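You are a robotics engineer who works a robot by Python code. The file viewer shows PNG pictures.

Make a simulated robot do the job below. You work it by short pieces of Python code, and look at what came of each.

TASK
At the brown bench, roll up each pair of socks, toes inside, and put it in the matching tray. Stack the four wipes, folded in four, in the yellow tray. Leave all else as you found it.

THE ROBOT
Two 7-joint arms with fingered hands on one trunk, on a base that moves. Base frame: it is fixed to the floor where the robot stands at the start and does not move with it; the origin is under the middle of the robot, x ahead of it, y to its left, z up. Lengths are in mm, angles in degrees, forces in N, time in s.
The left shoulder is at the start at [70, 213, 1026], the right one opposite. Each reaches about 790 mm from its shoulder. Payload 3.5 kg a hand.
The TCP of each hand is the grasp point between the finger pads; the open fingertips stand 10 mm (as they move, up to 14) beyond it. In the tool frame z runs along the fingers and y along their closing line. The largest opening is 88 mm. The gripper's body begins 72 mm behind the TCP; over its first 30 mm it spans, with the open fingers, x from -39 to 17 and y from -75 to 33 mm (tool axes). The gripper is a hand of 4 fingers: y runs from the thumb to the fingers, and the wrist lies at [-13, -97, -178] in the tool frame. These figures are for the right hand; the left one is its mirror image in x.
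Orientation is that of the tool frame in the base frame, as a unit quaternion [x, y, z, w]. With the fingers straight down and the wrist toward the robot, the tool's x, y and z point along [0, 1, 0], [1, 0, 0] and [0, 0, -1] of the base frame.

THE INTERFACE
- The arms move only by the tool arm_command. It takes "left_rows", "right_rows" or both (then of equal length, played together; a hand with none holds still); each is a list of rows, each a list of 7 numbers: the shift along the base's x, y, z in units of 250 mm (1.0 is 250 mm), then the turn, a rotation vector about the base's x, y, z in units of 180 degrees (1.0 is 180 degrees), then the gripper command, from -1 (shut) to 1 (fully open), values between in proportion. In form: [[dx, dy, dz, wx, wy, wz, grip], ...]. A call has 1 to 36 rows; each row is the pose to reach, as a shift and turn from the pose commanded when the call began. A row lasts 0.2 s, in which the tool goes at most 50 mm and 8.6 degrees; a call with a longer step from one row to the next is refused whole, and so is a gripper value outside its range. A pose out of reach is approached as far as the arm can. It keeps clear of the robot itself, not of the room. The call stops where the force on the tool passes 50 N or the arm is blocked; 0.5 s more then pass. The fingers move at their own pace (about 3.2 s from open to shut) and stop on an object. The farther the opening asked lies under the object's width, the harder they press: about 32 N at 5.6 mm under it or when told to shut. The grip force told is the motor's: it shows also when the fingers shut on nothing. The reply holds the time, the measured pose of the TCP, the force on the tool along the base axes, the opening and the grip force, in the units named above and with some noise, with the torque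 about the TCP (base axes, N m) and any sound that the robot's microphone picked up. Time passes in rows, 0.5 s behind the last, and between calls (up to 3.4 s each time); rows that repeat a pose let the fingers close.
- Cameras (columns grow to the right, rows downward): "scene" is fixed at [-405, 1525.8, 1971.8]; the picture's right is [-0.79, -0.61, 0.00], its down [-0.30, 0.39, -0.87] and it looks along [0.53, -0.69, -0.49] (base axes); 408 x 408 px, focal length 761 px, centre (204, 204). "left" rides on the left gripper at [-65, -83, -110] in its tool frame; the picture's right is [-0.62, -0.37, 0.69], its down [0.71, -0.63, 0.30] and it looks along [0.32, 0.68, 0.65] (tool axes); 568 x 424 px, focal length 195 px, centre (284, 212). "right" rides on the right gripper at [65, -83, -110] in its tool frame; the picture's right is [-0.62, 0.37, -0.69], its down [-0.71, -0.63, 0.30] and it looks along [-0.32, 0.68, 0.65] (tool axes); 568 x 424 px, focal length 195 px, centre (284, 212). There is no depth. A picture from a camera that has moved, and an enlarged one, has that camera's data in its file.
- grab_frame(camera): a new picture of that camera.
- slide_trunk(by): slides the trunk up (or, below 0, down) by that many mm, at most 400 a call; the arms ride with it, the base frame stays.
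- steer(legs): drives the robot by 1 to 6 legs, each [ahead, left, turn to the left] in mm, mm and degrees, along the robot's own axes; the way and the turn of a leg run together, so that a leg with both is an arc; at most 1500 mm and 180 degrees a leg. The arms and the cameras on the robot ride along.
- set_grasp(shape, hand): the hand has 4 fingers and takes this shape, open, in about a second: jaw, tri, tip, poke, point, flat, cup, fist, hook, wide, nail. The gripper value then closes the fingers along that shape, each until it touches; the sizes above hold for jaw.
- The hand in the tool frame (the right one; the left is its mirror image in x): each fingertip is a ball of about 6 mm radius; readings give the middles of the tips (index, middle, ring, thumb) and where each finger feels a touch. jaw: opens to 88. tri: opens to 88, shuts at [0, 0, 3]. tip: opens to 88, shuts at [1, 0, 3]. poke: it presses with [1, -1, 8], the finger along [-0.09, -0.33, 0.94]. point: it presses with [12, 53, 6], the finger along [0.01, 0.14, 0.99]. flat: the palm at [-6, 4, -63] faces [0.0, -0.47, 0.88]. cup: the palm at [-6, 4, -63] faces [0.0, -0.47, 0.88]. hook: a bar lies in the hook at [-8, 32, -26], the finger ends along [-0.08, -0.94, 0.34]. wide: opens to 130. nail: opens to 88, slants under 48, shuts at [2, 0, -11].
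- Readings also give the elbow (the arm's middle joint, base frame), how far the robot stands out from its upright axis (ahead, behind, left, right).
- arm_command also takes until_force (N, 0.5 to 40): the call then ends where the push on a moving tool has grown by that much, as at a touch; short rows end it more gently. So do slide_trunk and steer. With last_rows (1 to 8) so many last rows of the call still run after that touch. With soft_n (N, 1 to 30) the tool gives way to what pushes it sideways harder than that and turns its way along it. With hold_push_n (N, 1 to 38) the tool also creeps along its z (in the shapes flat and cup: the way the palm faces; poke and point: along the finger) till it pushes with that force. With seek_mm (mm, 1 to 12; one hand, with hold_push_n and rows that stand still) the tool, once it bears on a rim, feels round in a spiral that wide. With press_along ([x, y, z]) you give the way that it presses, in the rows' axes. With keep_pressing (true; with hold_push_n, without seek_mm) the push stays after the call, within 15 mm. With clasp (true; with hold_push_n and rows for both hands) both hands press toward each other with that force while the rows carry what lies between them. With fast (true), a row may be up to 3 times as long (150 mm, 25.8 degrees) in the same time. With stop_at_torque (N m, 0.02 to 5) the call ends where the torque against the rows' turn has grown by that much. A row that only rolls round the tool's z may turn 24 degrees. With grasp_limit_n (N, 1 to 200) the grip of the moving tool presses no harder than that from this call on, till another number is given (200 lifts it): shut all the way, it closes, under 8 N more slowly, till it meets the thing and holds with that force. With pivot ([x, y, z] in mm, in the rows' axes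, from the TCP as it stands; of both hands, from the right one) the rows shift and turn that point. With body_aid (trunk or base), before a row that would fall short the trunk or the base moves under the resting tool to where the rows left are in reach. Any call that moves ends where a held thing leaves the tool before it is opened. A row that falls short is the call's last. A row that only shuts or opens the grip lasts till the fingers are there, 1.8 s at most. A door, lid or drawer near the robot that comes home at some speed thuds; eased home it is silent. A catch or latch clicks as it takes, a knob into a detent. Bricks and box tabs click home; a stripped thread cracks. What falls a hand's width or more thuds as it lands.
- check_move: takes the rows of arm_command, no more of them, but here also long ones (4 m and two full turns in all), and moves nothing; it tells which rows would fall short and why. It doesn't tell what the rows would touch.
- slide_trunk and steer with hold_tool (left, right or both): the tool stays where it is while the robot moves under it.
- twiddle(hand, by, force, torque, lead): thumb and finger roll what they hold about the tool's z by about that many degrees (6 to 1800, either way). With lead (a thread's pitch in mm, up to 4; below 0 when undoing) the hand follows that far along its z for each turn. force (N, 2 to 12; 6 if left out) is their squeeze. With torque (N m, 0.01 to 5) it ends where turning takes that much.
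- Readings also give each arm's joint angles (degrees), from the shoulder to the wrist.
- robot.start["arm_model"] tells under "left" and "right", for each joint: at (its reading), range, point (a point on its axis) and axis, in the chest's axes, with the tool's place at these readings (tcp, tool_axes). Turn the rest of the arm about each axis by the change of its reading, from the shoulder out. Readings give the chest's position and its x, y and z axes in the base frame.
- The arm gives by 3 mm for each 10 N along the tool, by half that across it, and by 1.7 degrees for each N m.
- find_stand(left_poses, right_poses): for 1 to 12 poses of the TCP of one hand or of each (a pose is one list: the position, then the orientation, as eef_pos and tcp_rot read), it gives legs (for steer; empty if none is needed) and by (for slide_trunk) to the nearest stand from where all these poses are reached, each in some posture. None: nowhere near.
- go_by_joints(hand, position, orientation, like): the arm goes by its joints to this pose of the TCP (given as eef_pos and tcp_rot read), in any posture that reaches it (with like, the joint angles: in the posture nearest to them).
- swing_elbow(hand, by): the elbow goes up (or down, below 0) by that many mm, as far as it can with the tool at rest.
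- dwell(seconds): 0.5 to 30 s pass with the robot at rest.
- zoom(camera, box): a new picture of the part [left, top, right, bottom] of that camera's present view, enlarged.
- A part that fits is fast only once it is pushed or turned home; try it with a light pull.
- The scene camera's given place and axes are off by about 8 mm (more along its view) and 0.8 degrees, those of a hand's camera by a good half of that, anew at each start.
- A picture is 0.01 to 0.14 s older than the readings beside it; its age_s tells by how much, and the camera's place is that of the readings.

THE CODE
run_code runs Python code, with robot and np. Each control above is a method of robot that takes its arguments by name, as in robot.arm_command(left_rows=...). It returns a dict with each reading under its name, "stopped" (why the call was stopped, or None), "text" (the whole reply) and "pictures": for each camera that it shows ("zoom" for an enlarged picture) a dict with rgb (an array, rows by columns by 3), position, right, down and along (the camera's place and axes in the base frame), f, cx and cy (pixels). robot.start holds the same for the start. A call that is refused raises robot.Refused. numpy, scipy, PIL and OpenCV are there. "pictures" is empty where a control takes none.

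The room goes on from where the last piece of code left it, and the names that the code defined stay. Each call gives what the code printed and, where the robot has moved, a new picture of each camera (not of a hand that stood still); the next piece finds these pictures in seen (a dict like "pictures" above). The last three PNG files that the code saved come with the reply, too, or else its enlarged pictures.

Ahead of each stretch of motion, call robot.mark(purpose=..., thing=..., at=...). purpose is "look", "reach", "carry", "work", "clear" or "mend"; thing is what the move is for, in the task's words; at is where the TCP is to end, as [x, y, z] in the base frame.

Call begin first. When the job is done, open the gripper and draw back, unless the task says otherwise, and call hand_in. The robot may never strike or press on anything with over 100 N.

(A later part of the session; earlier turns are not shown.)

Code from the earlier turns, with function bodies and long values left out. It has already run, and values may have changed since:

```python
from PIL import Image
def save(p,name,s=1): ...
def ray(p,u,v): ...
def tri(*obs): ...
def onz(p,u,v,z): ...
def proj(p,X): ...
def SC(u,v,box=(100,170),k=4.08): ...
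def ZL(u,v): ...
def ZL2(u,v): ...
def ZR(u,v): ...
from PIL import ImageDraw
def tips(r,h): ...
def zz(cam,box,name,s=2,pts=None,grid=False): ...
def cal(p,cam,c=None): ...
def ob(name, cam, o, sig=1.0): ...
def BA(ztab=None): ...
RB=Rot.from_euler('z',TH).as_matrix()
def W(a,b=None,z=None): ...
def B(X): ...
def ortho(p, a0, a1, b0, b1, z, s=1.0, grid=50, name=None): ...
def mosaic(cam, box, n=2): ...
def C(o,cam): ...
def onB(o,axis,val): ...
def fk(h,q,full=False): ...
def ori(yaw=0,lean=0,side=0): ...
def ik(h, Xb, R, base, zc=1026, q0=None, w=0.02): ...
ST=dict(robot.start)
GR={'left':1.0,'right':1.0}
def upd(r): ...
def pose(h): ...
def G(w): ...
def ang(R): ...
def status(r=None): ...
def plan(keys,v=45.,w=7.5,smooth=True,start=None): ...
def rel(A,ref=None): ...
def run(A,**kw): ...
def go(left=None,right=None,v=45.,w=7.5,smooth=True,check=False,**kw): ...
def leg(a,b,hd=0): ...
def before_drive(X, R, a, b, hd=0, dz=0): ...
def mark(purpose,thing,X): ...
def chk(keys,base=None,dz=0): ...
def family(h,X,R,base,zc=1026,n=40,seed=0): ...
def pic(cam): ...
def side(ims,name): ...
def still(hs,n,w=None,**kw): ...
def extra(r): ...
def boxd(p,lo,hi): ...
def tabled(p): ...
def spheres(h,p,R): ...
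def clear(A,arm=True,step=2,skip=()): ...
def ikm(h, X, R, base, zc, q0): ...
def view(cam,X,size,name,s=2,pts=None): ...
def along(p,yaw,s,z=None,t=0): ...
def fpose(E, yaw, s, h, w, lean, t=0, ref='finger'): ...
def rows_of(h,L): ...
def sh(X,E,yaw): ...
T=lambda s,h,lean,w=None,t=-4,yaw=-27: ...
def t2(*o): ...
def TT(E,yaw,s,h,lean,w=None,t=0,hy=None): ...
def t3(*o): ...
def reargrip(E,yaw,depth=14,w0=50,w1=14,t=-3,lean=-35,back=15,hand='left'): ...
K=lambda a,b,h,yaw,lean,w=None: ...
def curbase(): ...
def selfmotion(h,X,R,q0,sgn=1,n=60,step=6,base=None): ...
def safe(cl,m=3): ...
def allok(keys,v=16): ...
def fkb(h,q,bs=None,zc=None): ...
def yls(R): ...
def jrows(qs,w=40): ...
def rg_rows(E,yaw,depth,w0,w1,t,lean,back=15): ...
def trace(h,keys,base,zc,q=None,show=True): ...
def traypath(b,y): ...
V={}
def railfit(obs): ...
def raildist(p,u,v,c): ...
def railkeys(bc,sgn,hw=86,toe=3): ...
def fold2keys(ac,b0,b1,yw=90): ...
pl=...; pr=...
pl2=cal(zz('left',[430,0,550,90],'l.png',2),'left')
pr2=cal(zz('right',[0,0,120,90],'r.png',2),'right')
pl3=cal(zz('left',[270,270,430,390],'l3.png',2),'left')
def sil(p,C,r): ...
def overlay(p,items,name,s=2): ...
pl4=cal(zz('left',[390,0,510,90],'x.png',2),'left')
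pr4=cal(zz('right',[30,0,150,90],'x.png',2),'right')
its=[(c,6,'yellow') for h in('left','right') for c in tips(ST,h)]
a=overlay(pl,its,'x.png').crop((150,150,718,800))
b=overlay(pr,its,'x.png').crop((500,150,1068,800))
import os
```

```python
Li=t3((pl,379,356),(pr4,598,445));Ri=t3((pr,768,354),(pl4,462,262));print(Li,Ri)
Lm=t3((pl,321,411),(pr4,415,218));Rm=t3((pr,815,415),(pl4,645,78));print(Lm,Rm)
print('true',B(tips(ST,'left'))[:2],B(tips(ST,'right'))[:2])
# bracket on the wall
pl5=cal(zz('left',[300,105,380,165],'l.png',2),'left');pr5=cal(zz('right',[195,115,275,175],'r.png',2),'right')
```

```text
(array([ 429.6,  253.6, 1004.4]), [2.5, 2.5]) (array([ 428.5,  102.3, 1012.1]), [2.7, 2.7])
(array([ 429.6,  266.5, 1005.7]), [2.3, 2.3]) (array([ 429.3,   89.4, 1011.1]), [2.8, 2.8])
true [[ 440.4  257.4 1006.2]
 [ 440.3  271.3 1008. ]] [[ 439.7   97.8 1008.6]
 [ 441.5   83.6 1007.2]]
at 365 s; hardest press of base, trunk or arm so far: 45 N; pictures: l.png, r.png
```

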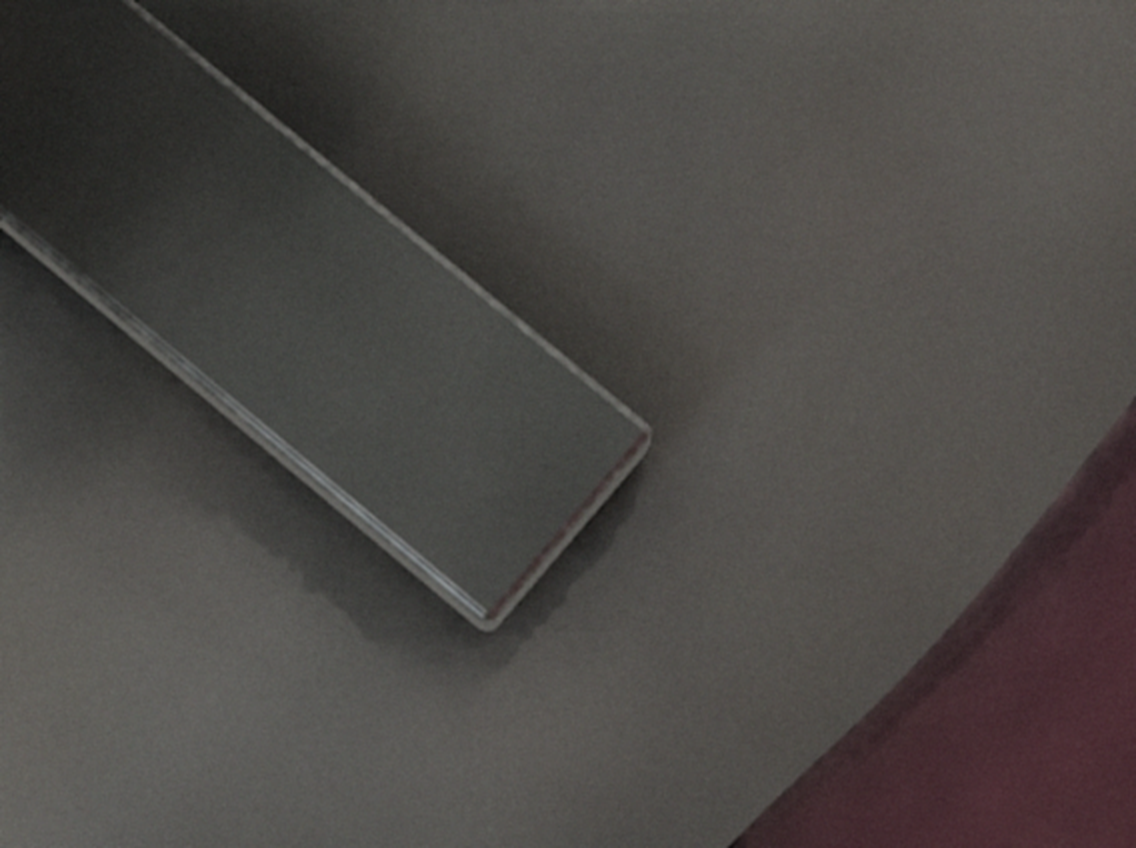

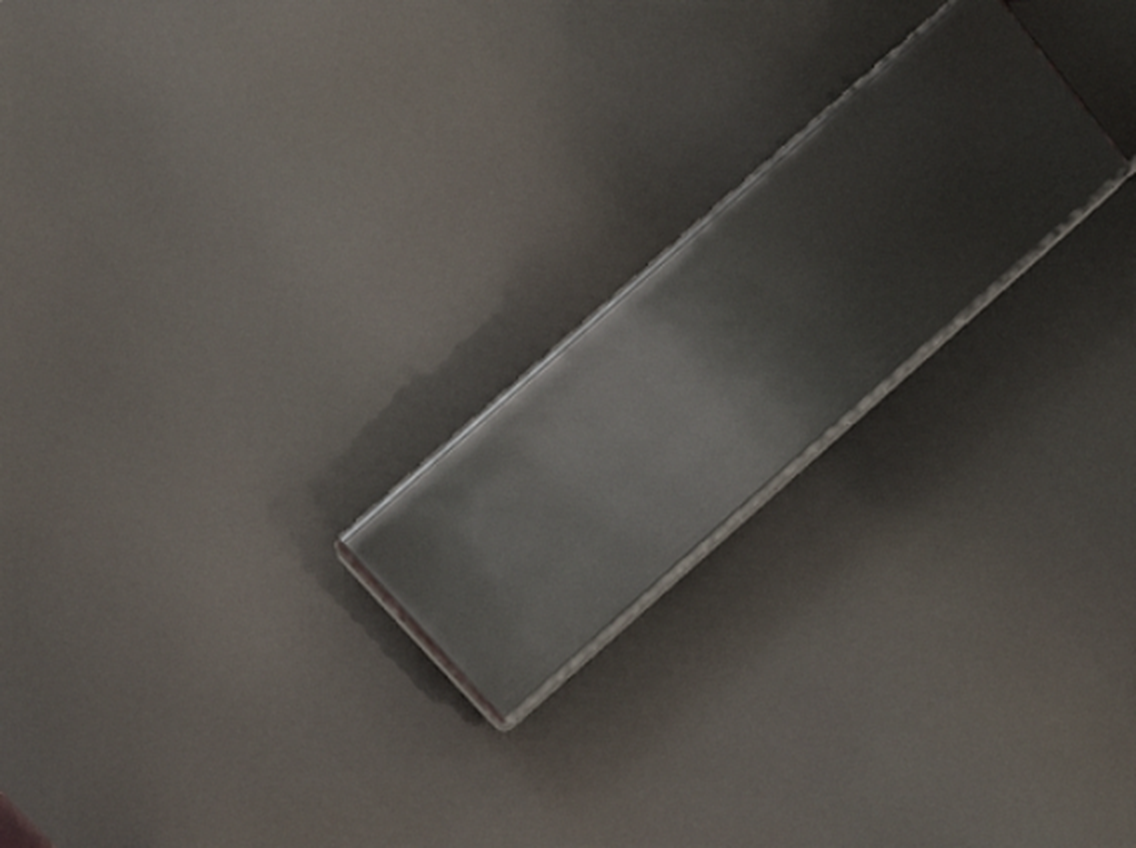

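```python
print(t3((pl5,487,622),(pr5,340,547)),t3((pl5,647,434),(pr5,507,722)))
zd=np.array([np.sin(np.radians(50)),0,-np.cos(np.radians(50))])
RC={'left':np.array([469,263,983.]),'right':np.array([464,95,978.])};OR={'left':ori(-3,-50),'right':ori(3,-50)}
ks={h:[(RC[h]+[-9,0,6],OR[h],44),(RC[h]+5*zd,OR[h],42)] for h in RC}
if allok(ks,v=[16,6]):
    mark('reach','pink wipe',RC['left'])
    go(**ks,v=[16,6]);status()
    r=still(['left','right'],2,0,grasp_limit_n=8);status();extra(r)
    print(B(tips(ST,'left')),B(tips(ST,'right')))
    pl=view('left',(465,260,980),130,'l.png');pr=view('right',(465,96,980),130,'r.png')
```

```text
(array([ 511.5,  180.3, 1021.3]), [2.7, 2.7]) (array([ 510.9,  162.8, 1021.5]), [2.6, 2.6])
left [474.5 262.7 979.8] yaw/lean/side [ -3.1 -49.9  -0.1] w 42.7 gf 0.1 F [0.1, -0.4, -0.2] q [111, -11, 7, 66, 14, 42, 7] elbow [  50.5  329.2 1210. ]
right [469.   95.6 973.9] yaw/lean/side [  3.4 -50.1  -0.3] w 41.8 gf 0.0 F [1.1, 2.9, 0.6] q [99, 14, 48, 68, -4, 48, -53] elbow [  62.   -86.4 1157.9]
t 367.5 base [-297.   176.7] 0.1 chest z 1131.6 stopped None
left [476.5 262.4 981.3] yaw/lean/side [ -3.4 -50.    0. ] w 1.6 gf 7.7 F [5.3, 0.1, 1.5] q [112, -11, 7, 66, 13, 42, 7] elbow [  49.6  329.6 1212.1]
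right [472.   95.2 975. ] yaw/lean/side [  3.4 -50.3  -0.5] w 5.4 gf 7.7 F [7.4, 4.7, 2.6] q [99, 14, 48, 68, -4, 48, -53] elbow [  62.   -86.4 1157.9]
t 370.3 base [-297.   176.7] 0.1 chest z 1131.6 stopped None
left_mean force: [2.45, 0.01, 1.07] | right_mean force: [4.56, 3.84, 2.27] | right_touch: [-, -, -, [0.1, -6.5, -0.8]] | left joints allow a turn about the tool's z of: [70.0, -60.0] | right joints allow a turn about the tool's z of: [90.0, -100.0] | hardest press of base, trunk or arm so far: 45 N | stops so far: 1
[[485.  256.8 984.7]
 [484.1 271.8 982.6]
 [484.3 286.5 983.4]
 [469.6 263.  968.3]] [[483.6 100.8 981.1]
 [483.1  85.9 981.5]
 [483.2  72.8 984.2]
 [466.6  94.7 964.6]]
at 370 s; hardest press of base, trunk or arm so far: 45 N; pictures: scene, right, left, l.png, r.png
```

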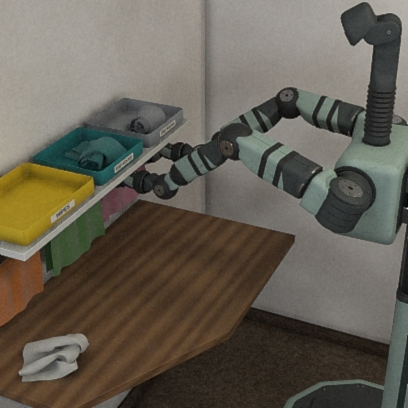

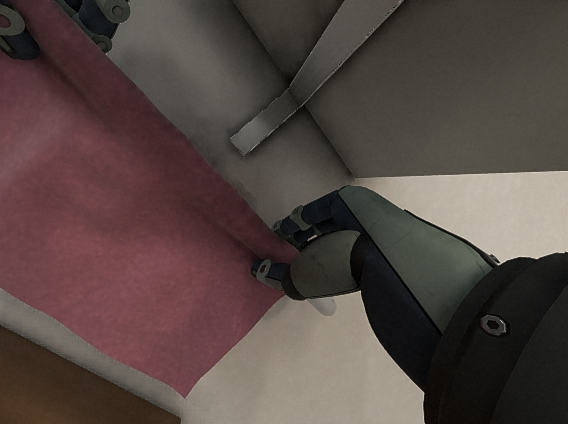

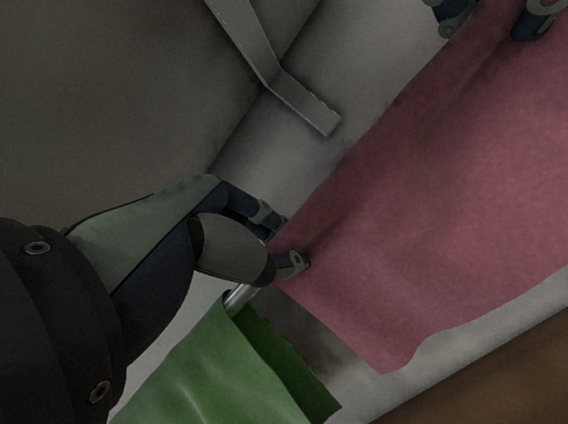

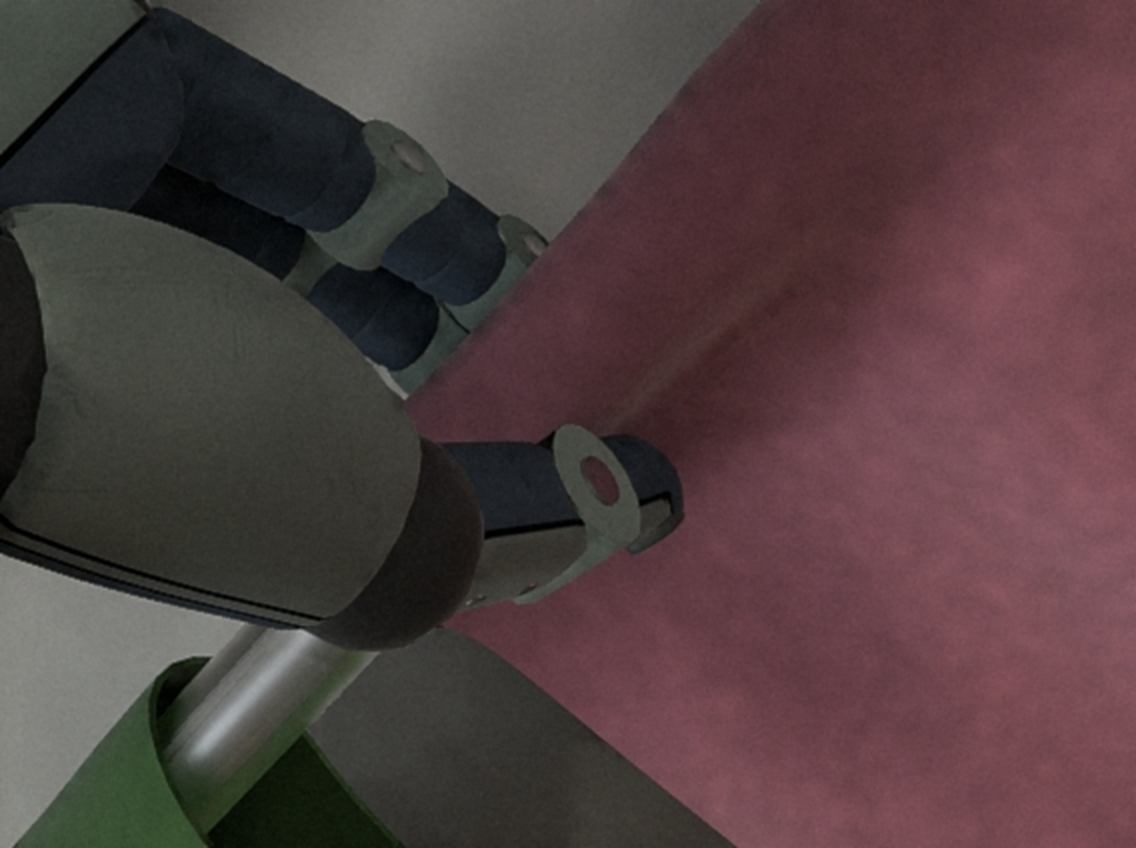

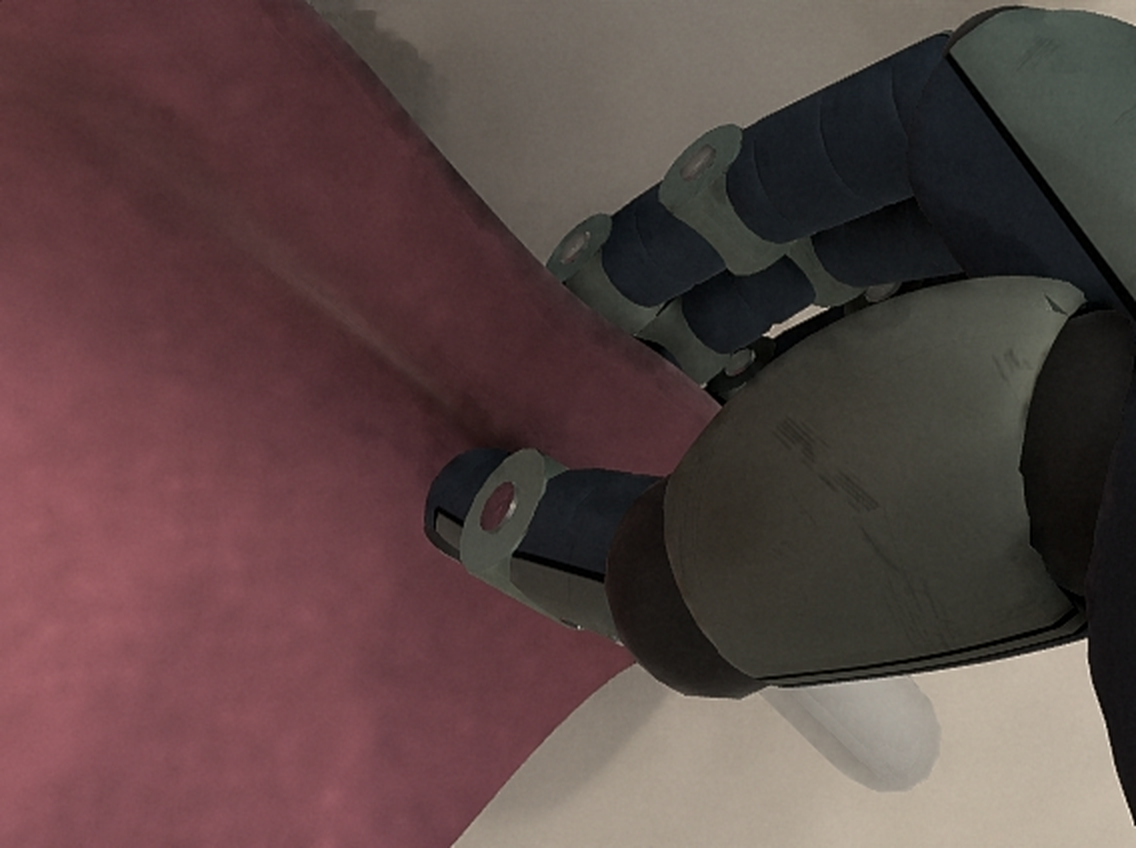

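```python
yd=np.array([np.cos(np.radians(50)),0,np.sin(np.radians(50))])
def pulloff(ss,dy=2.0):
    rows={}
    for h in('left','right'):
        rows[h+'_rows']=[[*(RB@(-s*zd+dy*yd*min(1,(i+1)/2))/250).tolist(),0,0,0,-1] for i,s in enumerate(ss)]
    return rows
print(RB.round(3))
mark('work','pink wipe',RC['left']-22*zd)
r=upd(robot.arm_command(**pulloff([3,6,9,12,14.5,17,19,21,23,24.5,26,27.5,29,31,35]),until_force=22));GR['left']=GR['right']=-1
status();extra(r);print(B(tips(ST,'left')),B(tips(ST,'right')))
pl=view('left',(455,260,990),150,'l.png');pr=view('right',(455,96,990),150,'r.png')
```

```text
[[ 0.973 -0.23   0.   ]
 [ 0.23   0.973  0.   ]
 [ 0.     0.     1.   ]]
left [ 448.4  262.6 1003.5] yaw/lean/side [ -3.3 -49.9   0.2] w 0.4 gf 7.3 F [-0.1, -0.4, -0.3] q [119, -11, 10, 77, 16, 45, 9] elbow [  37.1  329.3 1247.1]
right [443.   96.6 998.6] yaw/lean/side [  3.2 -50.2  -0.4] w 2.7 gf 7.6 F [1.1, 2.7, 0.7] q [103, 19, 51, 79, -1, 52, -55] elbow [  55.  -108.6 1180. ]
t 374.7 base [-297.   176.7] 0.1 chest z 1131.5 stopped None
left joints allow a turn about the tool's z of: [90.0, -80.0] | right joints allow a turn about the tool's z of: [110.0, -130.0] | hardest press of base, trunk or arm so far: 45 N | stops so far: 1
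[[ 452.4  257.6 1004. ]
 [ 453.3  271.4 1004.2]
 [ 449.6  286.2 1002.6]
 [ 444.6  262.9  994.4]] [[ 450.   102.1 1001.4]
 [ 449.1   86.8 1002.5]
 [ 446.9   74.3 1003.4]
 [ 441.8   97.6  993.2]]
at 375 s; hardest press of base, trunk or arm so far: 45 N; pictures: scene, right, left, l.png, r.png
```

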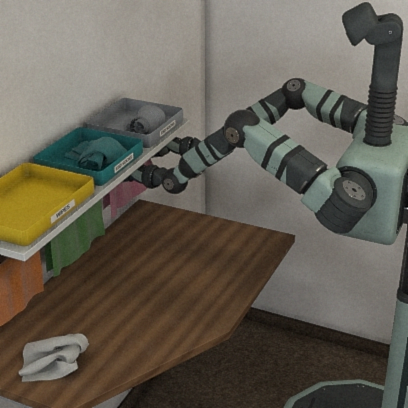

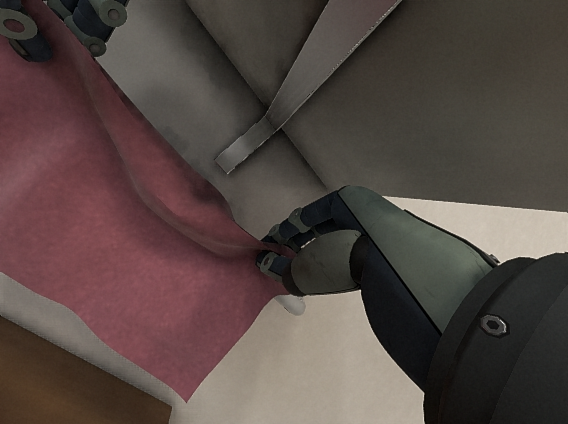

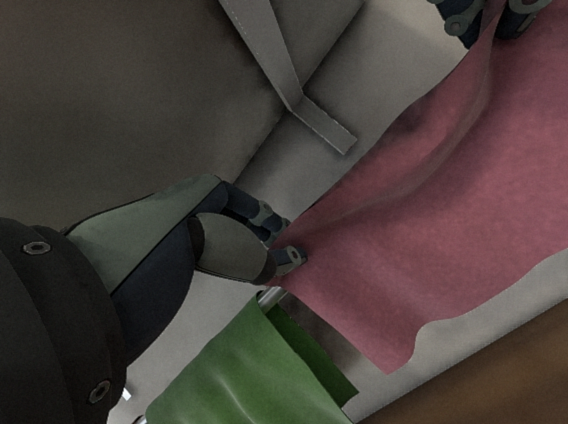

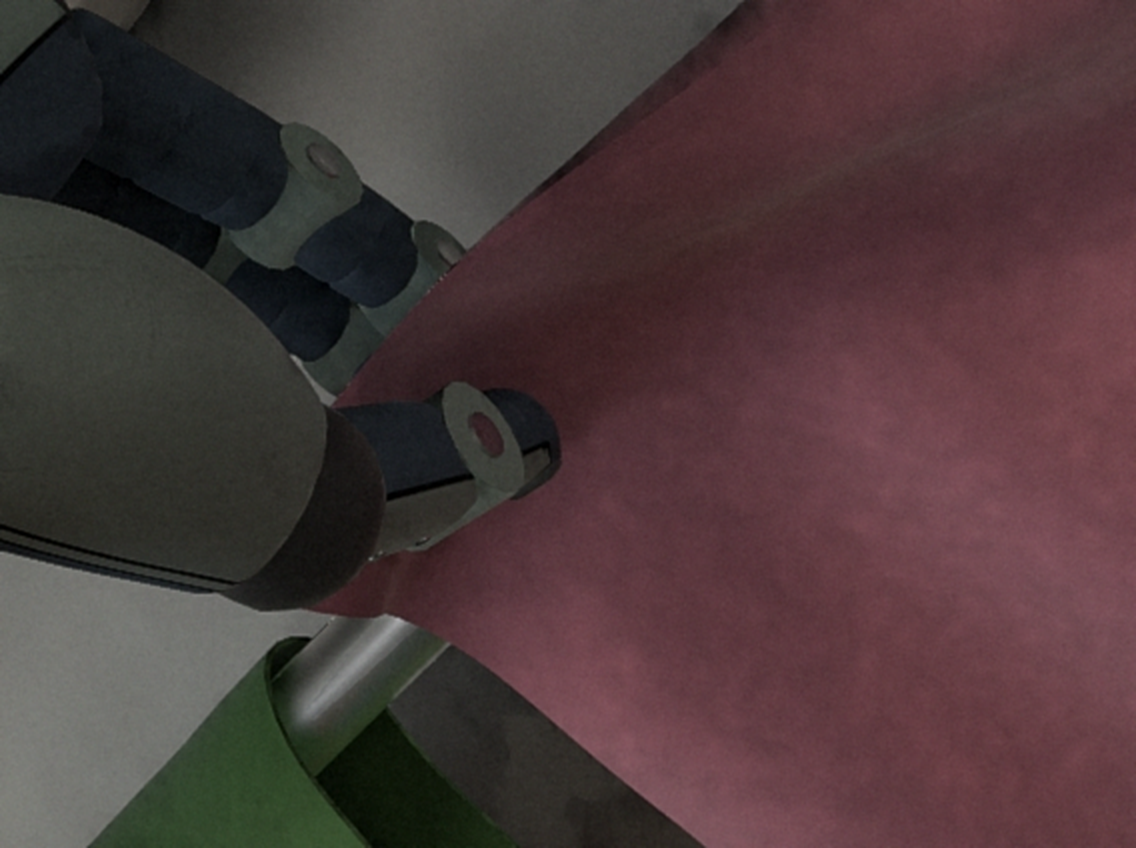

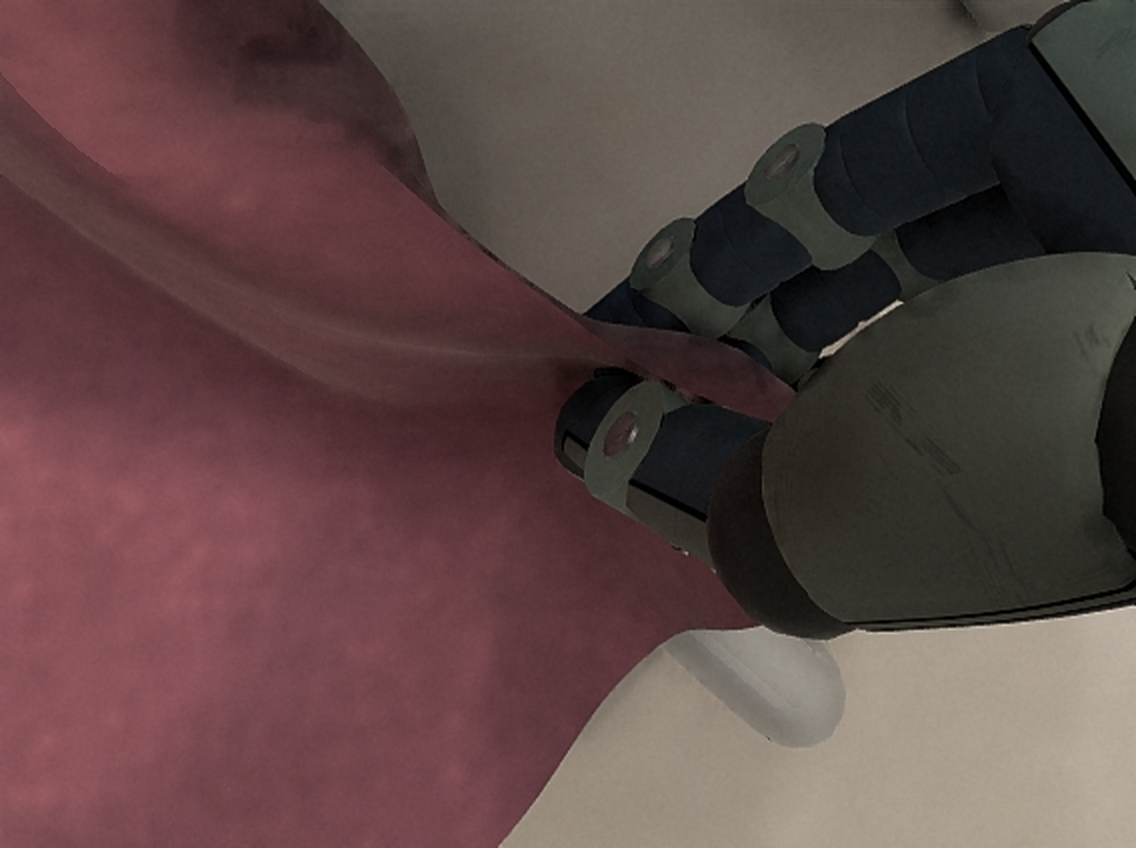

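```python
def both(a,z,lean,w=None,bL=264,bR=95,toe=3,dR=(-4.5,0,-5.5)):
    return {'left':((a,bL,z),ori(-toe,lean),w),'right':((a+dR[0],bR,z+dR[2]),ori(toe,lean),w)}
def seq(*L): return {h:[k[h] for k in L] for h in('left','right')}
ks=seq(both(390,1003,-50),both(325,998,-46),both(300,965,-38))
if allok(ks,v=20):
    mark('carry','pink wipe',(300,264,965))
    go(**ks,v=[16,22,20]);status()
    pz=view('scene',(300,180,900),420,'z.png',s=2)
    pl=view('left',(305,180,890),400,'l.png');pr=view('right',(305,180,890),400,'r.png')
```

```text
left [299.7 264.  965.6] yaw/lean/side [ -2.7 -37.8  -0.4] w 0.4 gf 8.8 F [-0.3, -0.4, -0.4] q [131, -4, 25, 114, 37, 54, 20] elbow [   9.3  355.4 1305.1]
right [295.6  94.2 958.8] yaw/lean/side [  3.3 -37.6  -0.1] w 2.5 gf 7.7 F [0.7, 2.5, 0.3] q [93, 37, 76, 115, 26, 70, -54] elbow [  24.5 -188.6 1138. ]
t 377.3 base [-297.   176.7] 0.1 chest z 1131.9 stopped None
at 380 s; hardest press of base, trunk or arm so far: 45 N; pictures: scene, right, left, z.png, l.png, r.png
```

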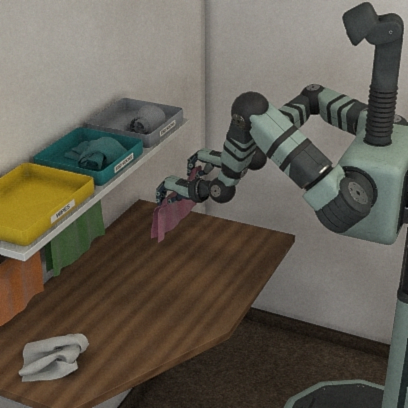

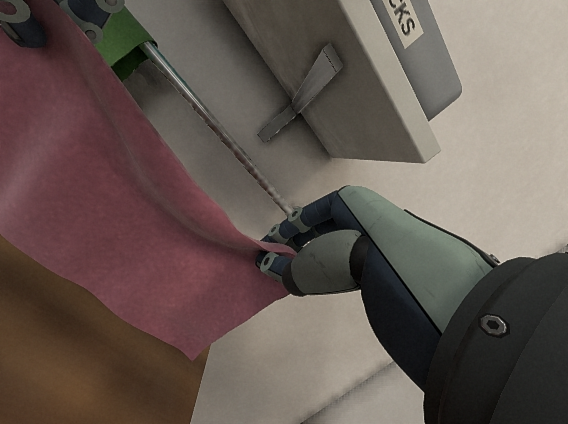

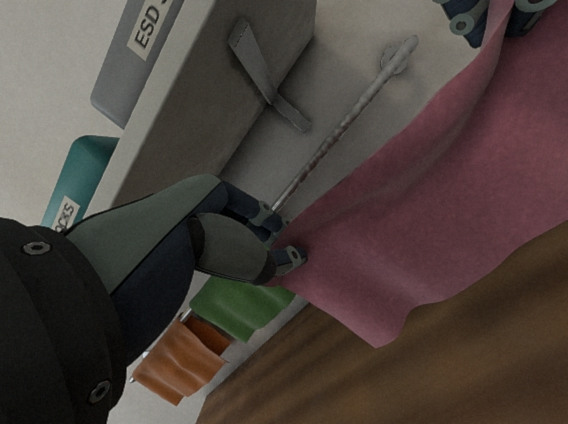

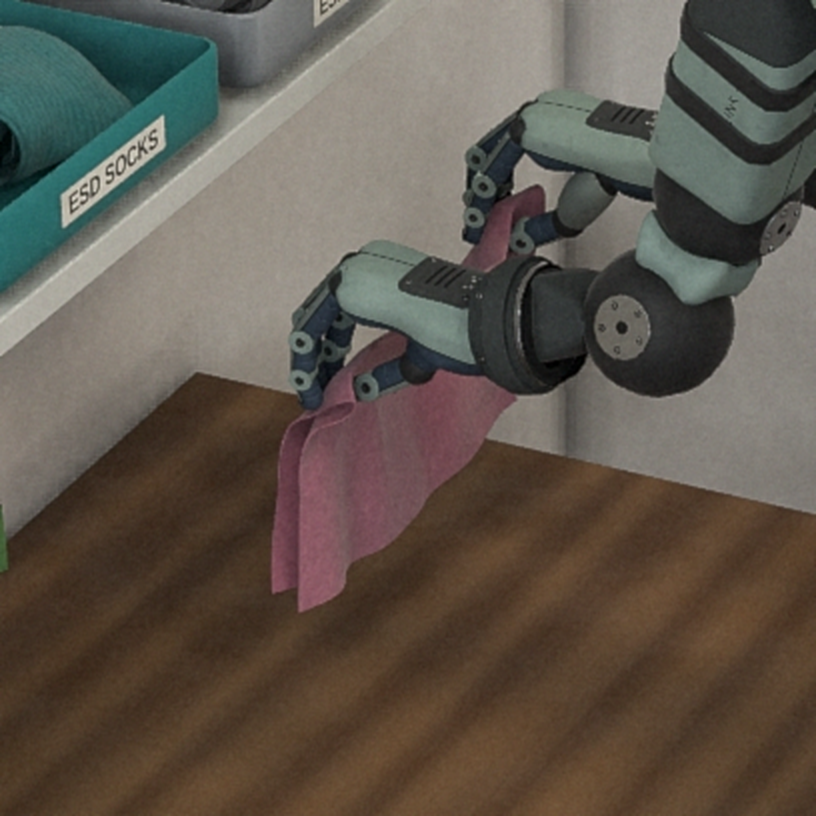

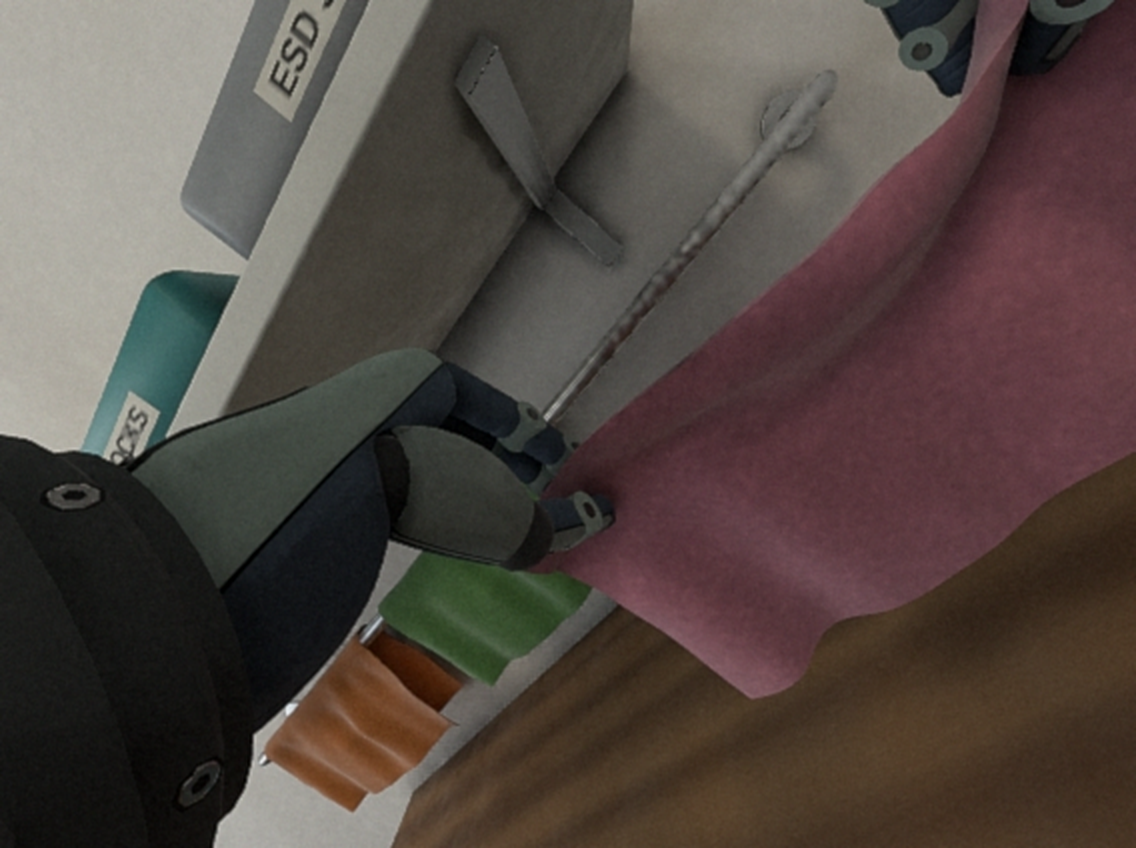

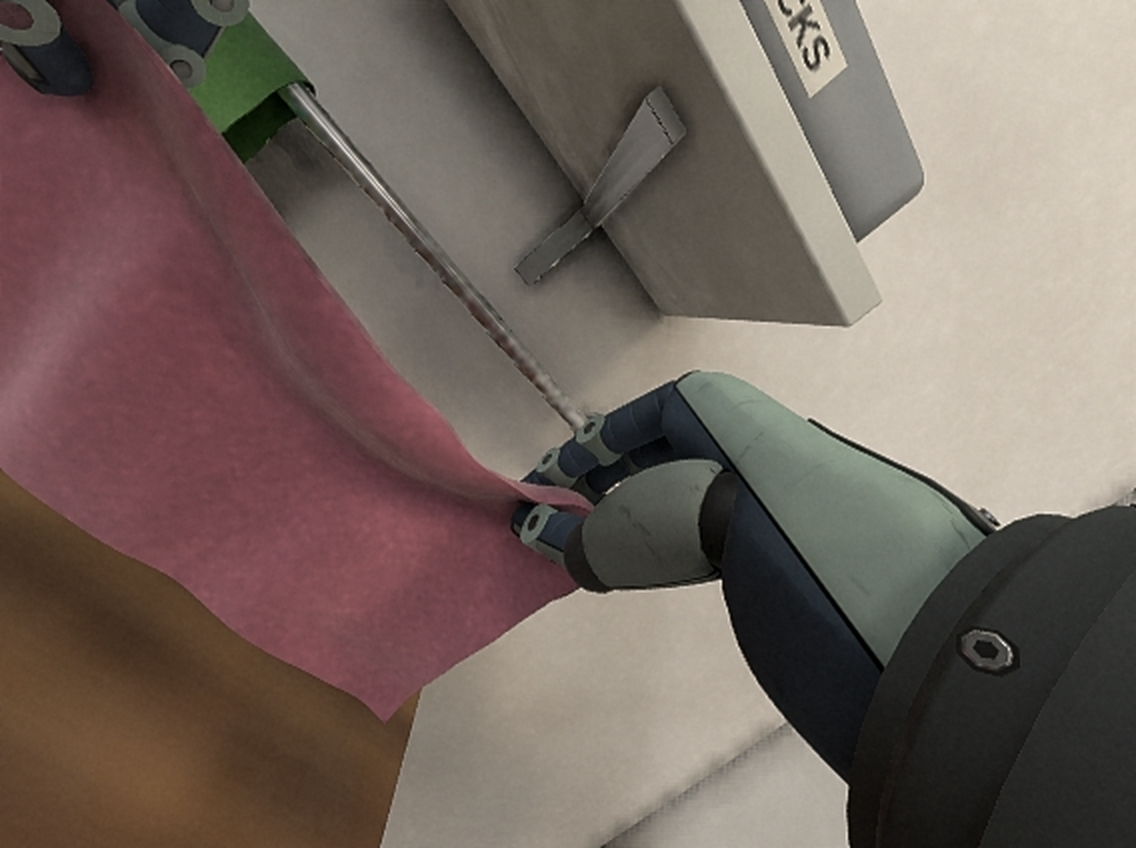

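```python
print(t3((pz,299,611),(pl,752,697)),t3((pz,516,398),(pr,386,720)))
ks=seq(both(296,925,-37),both(268,888,-36,dR=(-4,0,-5)),both(215,838,-34,dR=(-3,0,-4)),both(170,808,-32,dR=(-3,0,-3)),both(148,800,-31,dR=(-3,0,-3)))
if allok(ks,v=18):
    mark('carry','pink wipe',(148,264,800))
    go(**ks,v=[22,20,20,16,10]);status()
    pz=view('scene',(215,180,800),380,'z.png',s=2)
    pl=view('left',(215,180,790),400,'l.png');pr=view('right',(215,180,790),400,'r.png')
```

```text
(array([307.7, 294. , 841.3]), [0.1, 0.1]) (array([297.4,  62. , 847.8]), [0.2, 0.2])
left [148.1 263.6 799.7] yaw/lean/side [ -2.9 -31.3   0.1] w 0.4 gf 7.8 F [-0.1, -0.3, -0.3] q [73, 27, 67, 123, 64, 98, -7] elbow [  29.5  501.9 1038.8]
right [145.9  95.4 797.7] yaw/lean/side [  2.7 -31.1  -0.1] w 2.5 gf 8.2 F [1.1, 2.1, 0.4] q [94, 14, 31, 125, -3, 95, -37] elbow [  62.4  -89.7 1126.1]
t 383.4 base [-297.   176.7] 0.1 chest z 1131.2 stopped None
at 383 s; hardest press of base, trunk or arm so far: 45 N; pictures: scene, right, left, z.png, l.png, r.png
```

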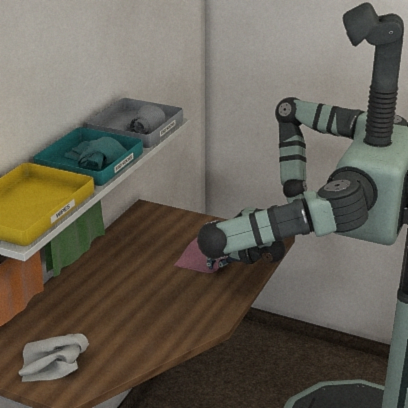

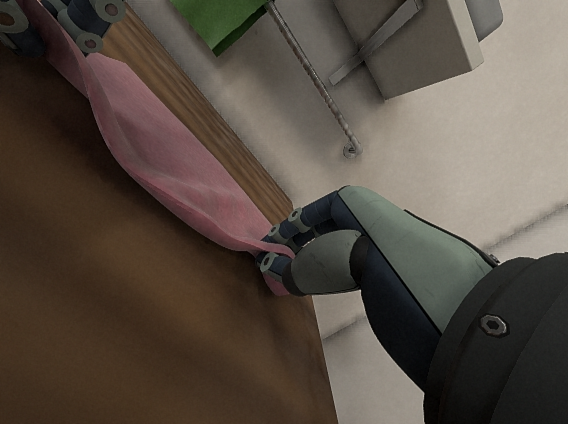

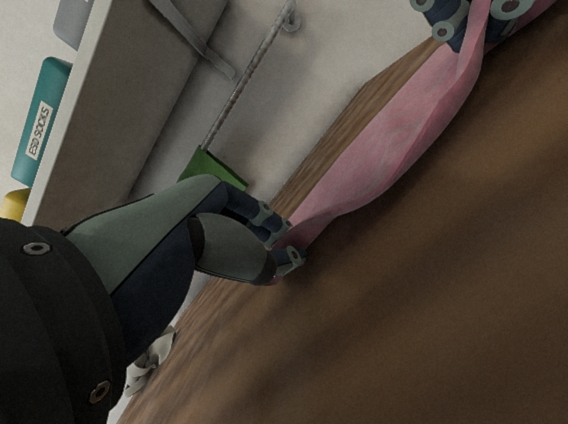

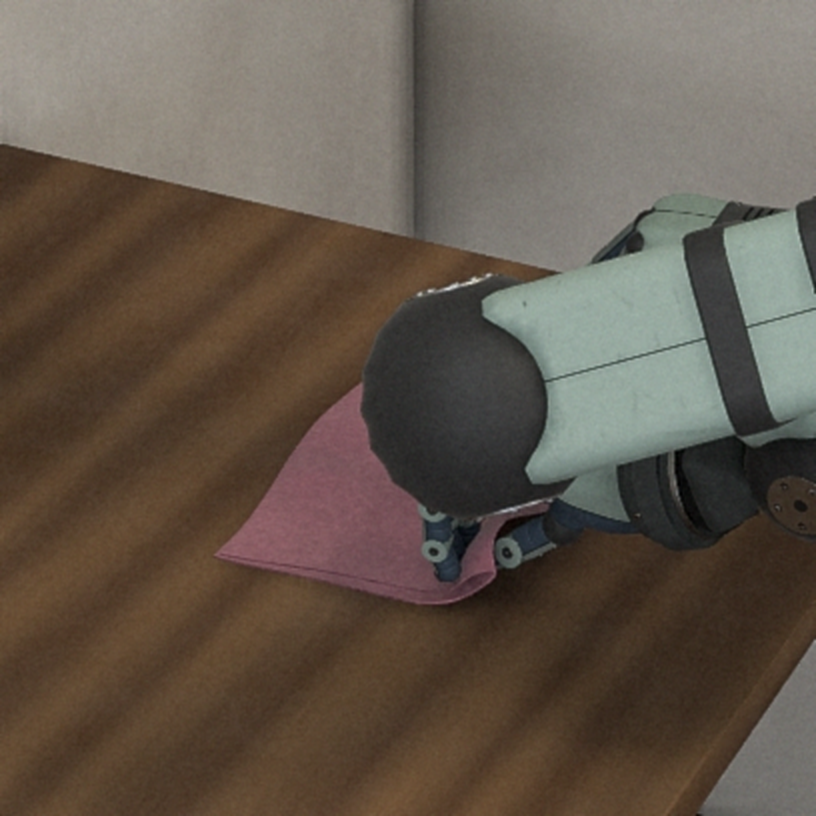

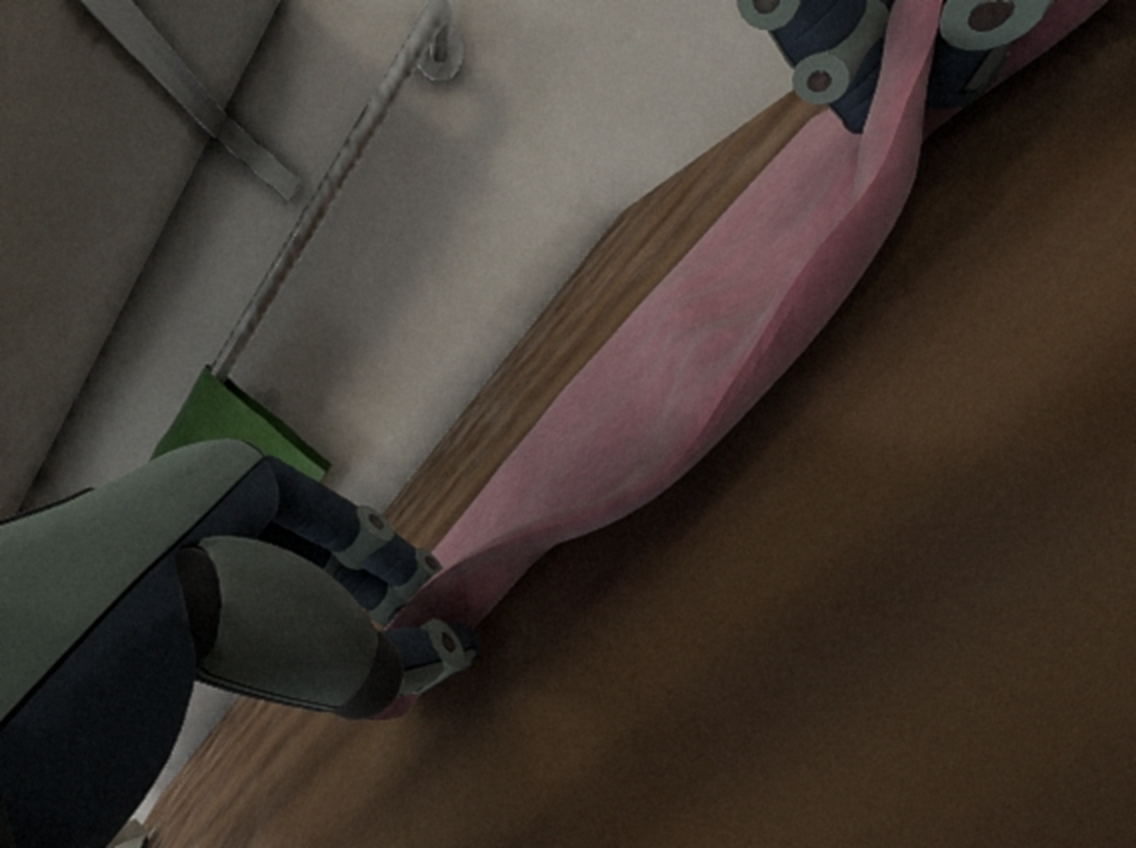

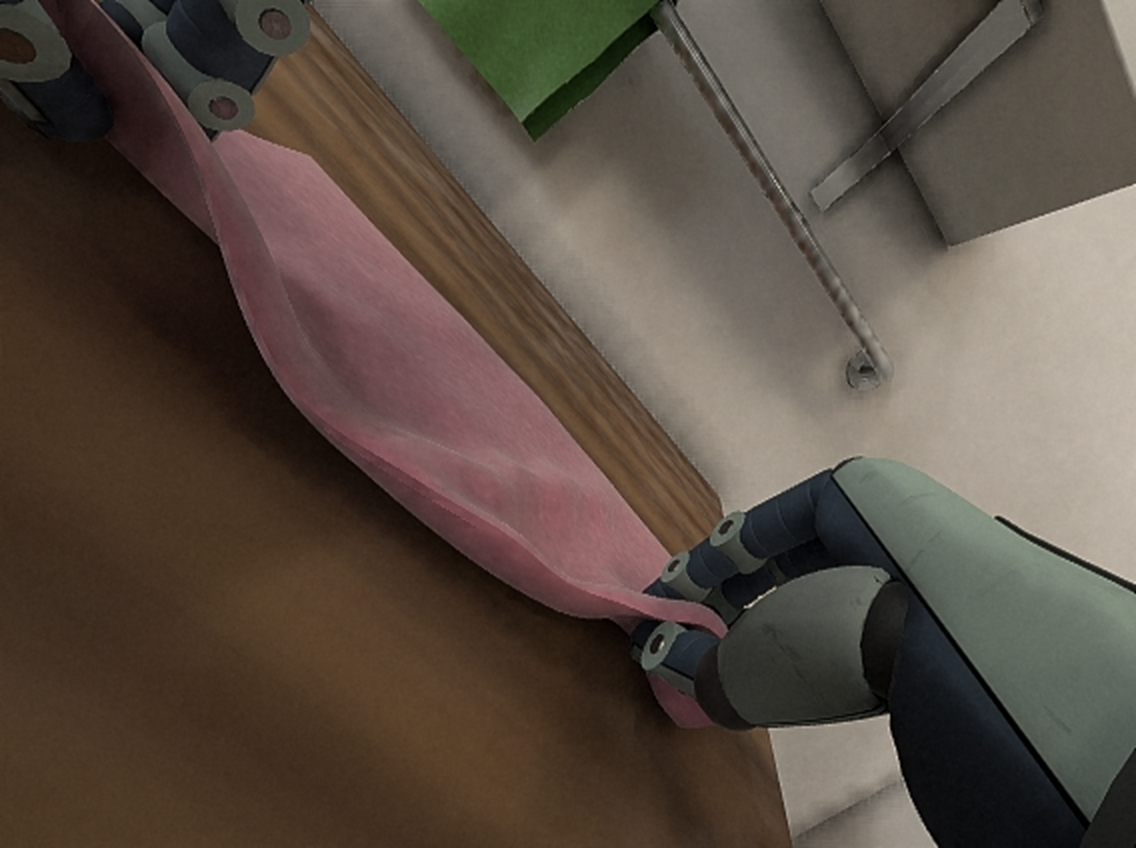

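```python
kl=[((146,264,803),ori(-3,-31),22),((124,264,808),ori(-3,-30),34),((122,280,845),ori(-14,-27),40),((150,370,885),ori(-50,-25),44),((185,440,880),ori(-75,-25),50)]
kr=[((144,95,801),ori(3,-31),22),((122,95,806),ori(3,-30),34),((120,100,845),ori(14,-25),40),((165,165,875),ori(52,-12),44),((208,268,845),ori(90,0),44)]
vv=[1.2,9,20,40,40]
if allok({'left':kl,'right':kr},v=vv):
    mark('reach','pink wipe',kr[-1][0])
    go(left=kl,right=kr,v=vv);status()
    pz=view('scene',(215,180,800),380,'z.png',s=2)
    pl=view('left',(215,200,790),400,'l.png');pr=view('right',(215,220,790),400,'r.png')
```

```text
NOT OK left hand would fall short: row 12, 13, 14, 15, 16, 17, 18, 19 (row 12: joint 2, 6 at its end (1 is at the shoulder); short by 10.0 mm and 3.0 degrees; another posture of the arm reaches the last pose; with body_aid the robot looks for a place from which the rows are in reach) {'left': {'IKerr': (130.8, 18)}, 'right': {}}
at 383 s; hardest press of base, trunk or arm so far: 45 N; pictures: scene
```

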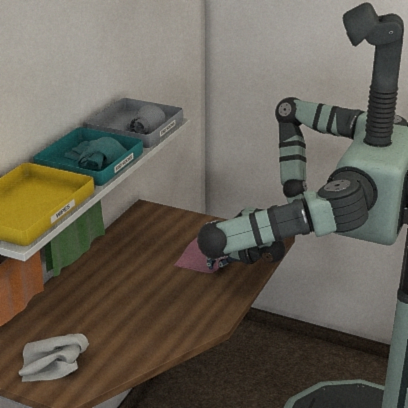

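```python
kl=[((146,264,803),ori(-3,-31),22),((124,264,808),ori(-3,-29),34),((135,268,848),ori(-10,-18),40),((195,335,885),ori(-42,-10),44),((220,420,880),ori(-78,-20),50)]
if allok({'left':kl,'right':kr},v=vv):
    mark('reach','pink wipe',kr[-1][0])
    go(left=kl,right=kr,v=vv);status()
    pz=view('scene',(215,180,800),380,'z.png',s=2)
    pl=view('left',(215,200,790),400,'l.png');pr=view('right',(215,220,790),400,'r.png')
```

```text
left [220.7 420.5 879.8] yaw/lean/side [-78.1 -20.    0. ] w 48.8 gf 0.1 F [0.2, -0.7, -0.2] q [68, 56, 115, 74, 64, -37, -146] elbow [ -52.8  621.8 1073.9]
right [207.5 268.7 844.4] yaw/lean/side [90.  -0.3  0.2] w 43.0 gf 0.0 F [0.5, 0.6, 0.5] q [113, -15, 13, 72, -32, -24, -55] elbow [  43.4   47.4 1217. ]
t 389.6 base [-297.   176.7] 0.1 chest z 1131.6 stopped None
at 390 s; hardest press of base, trunk or arm so far: 45 N; pictures: scene, right, left, z.png, l.png, r.png
```

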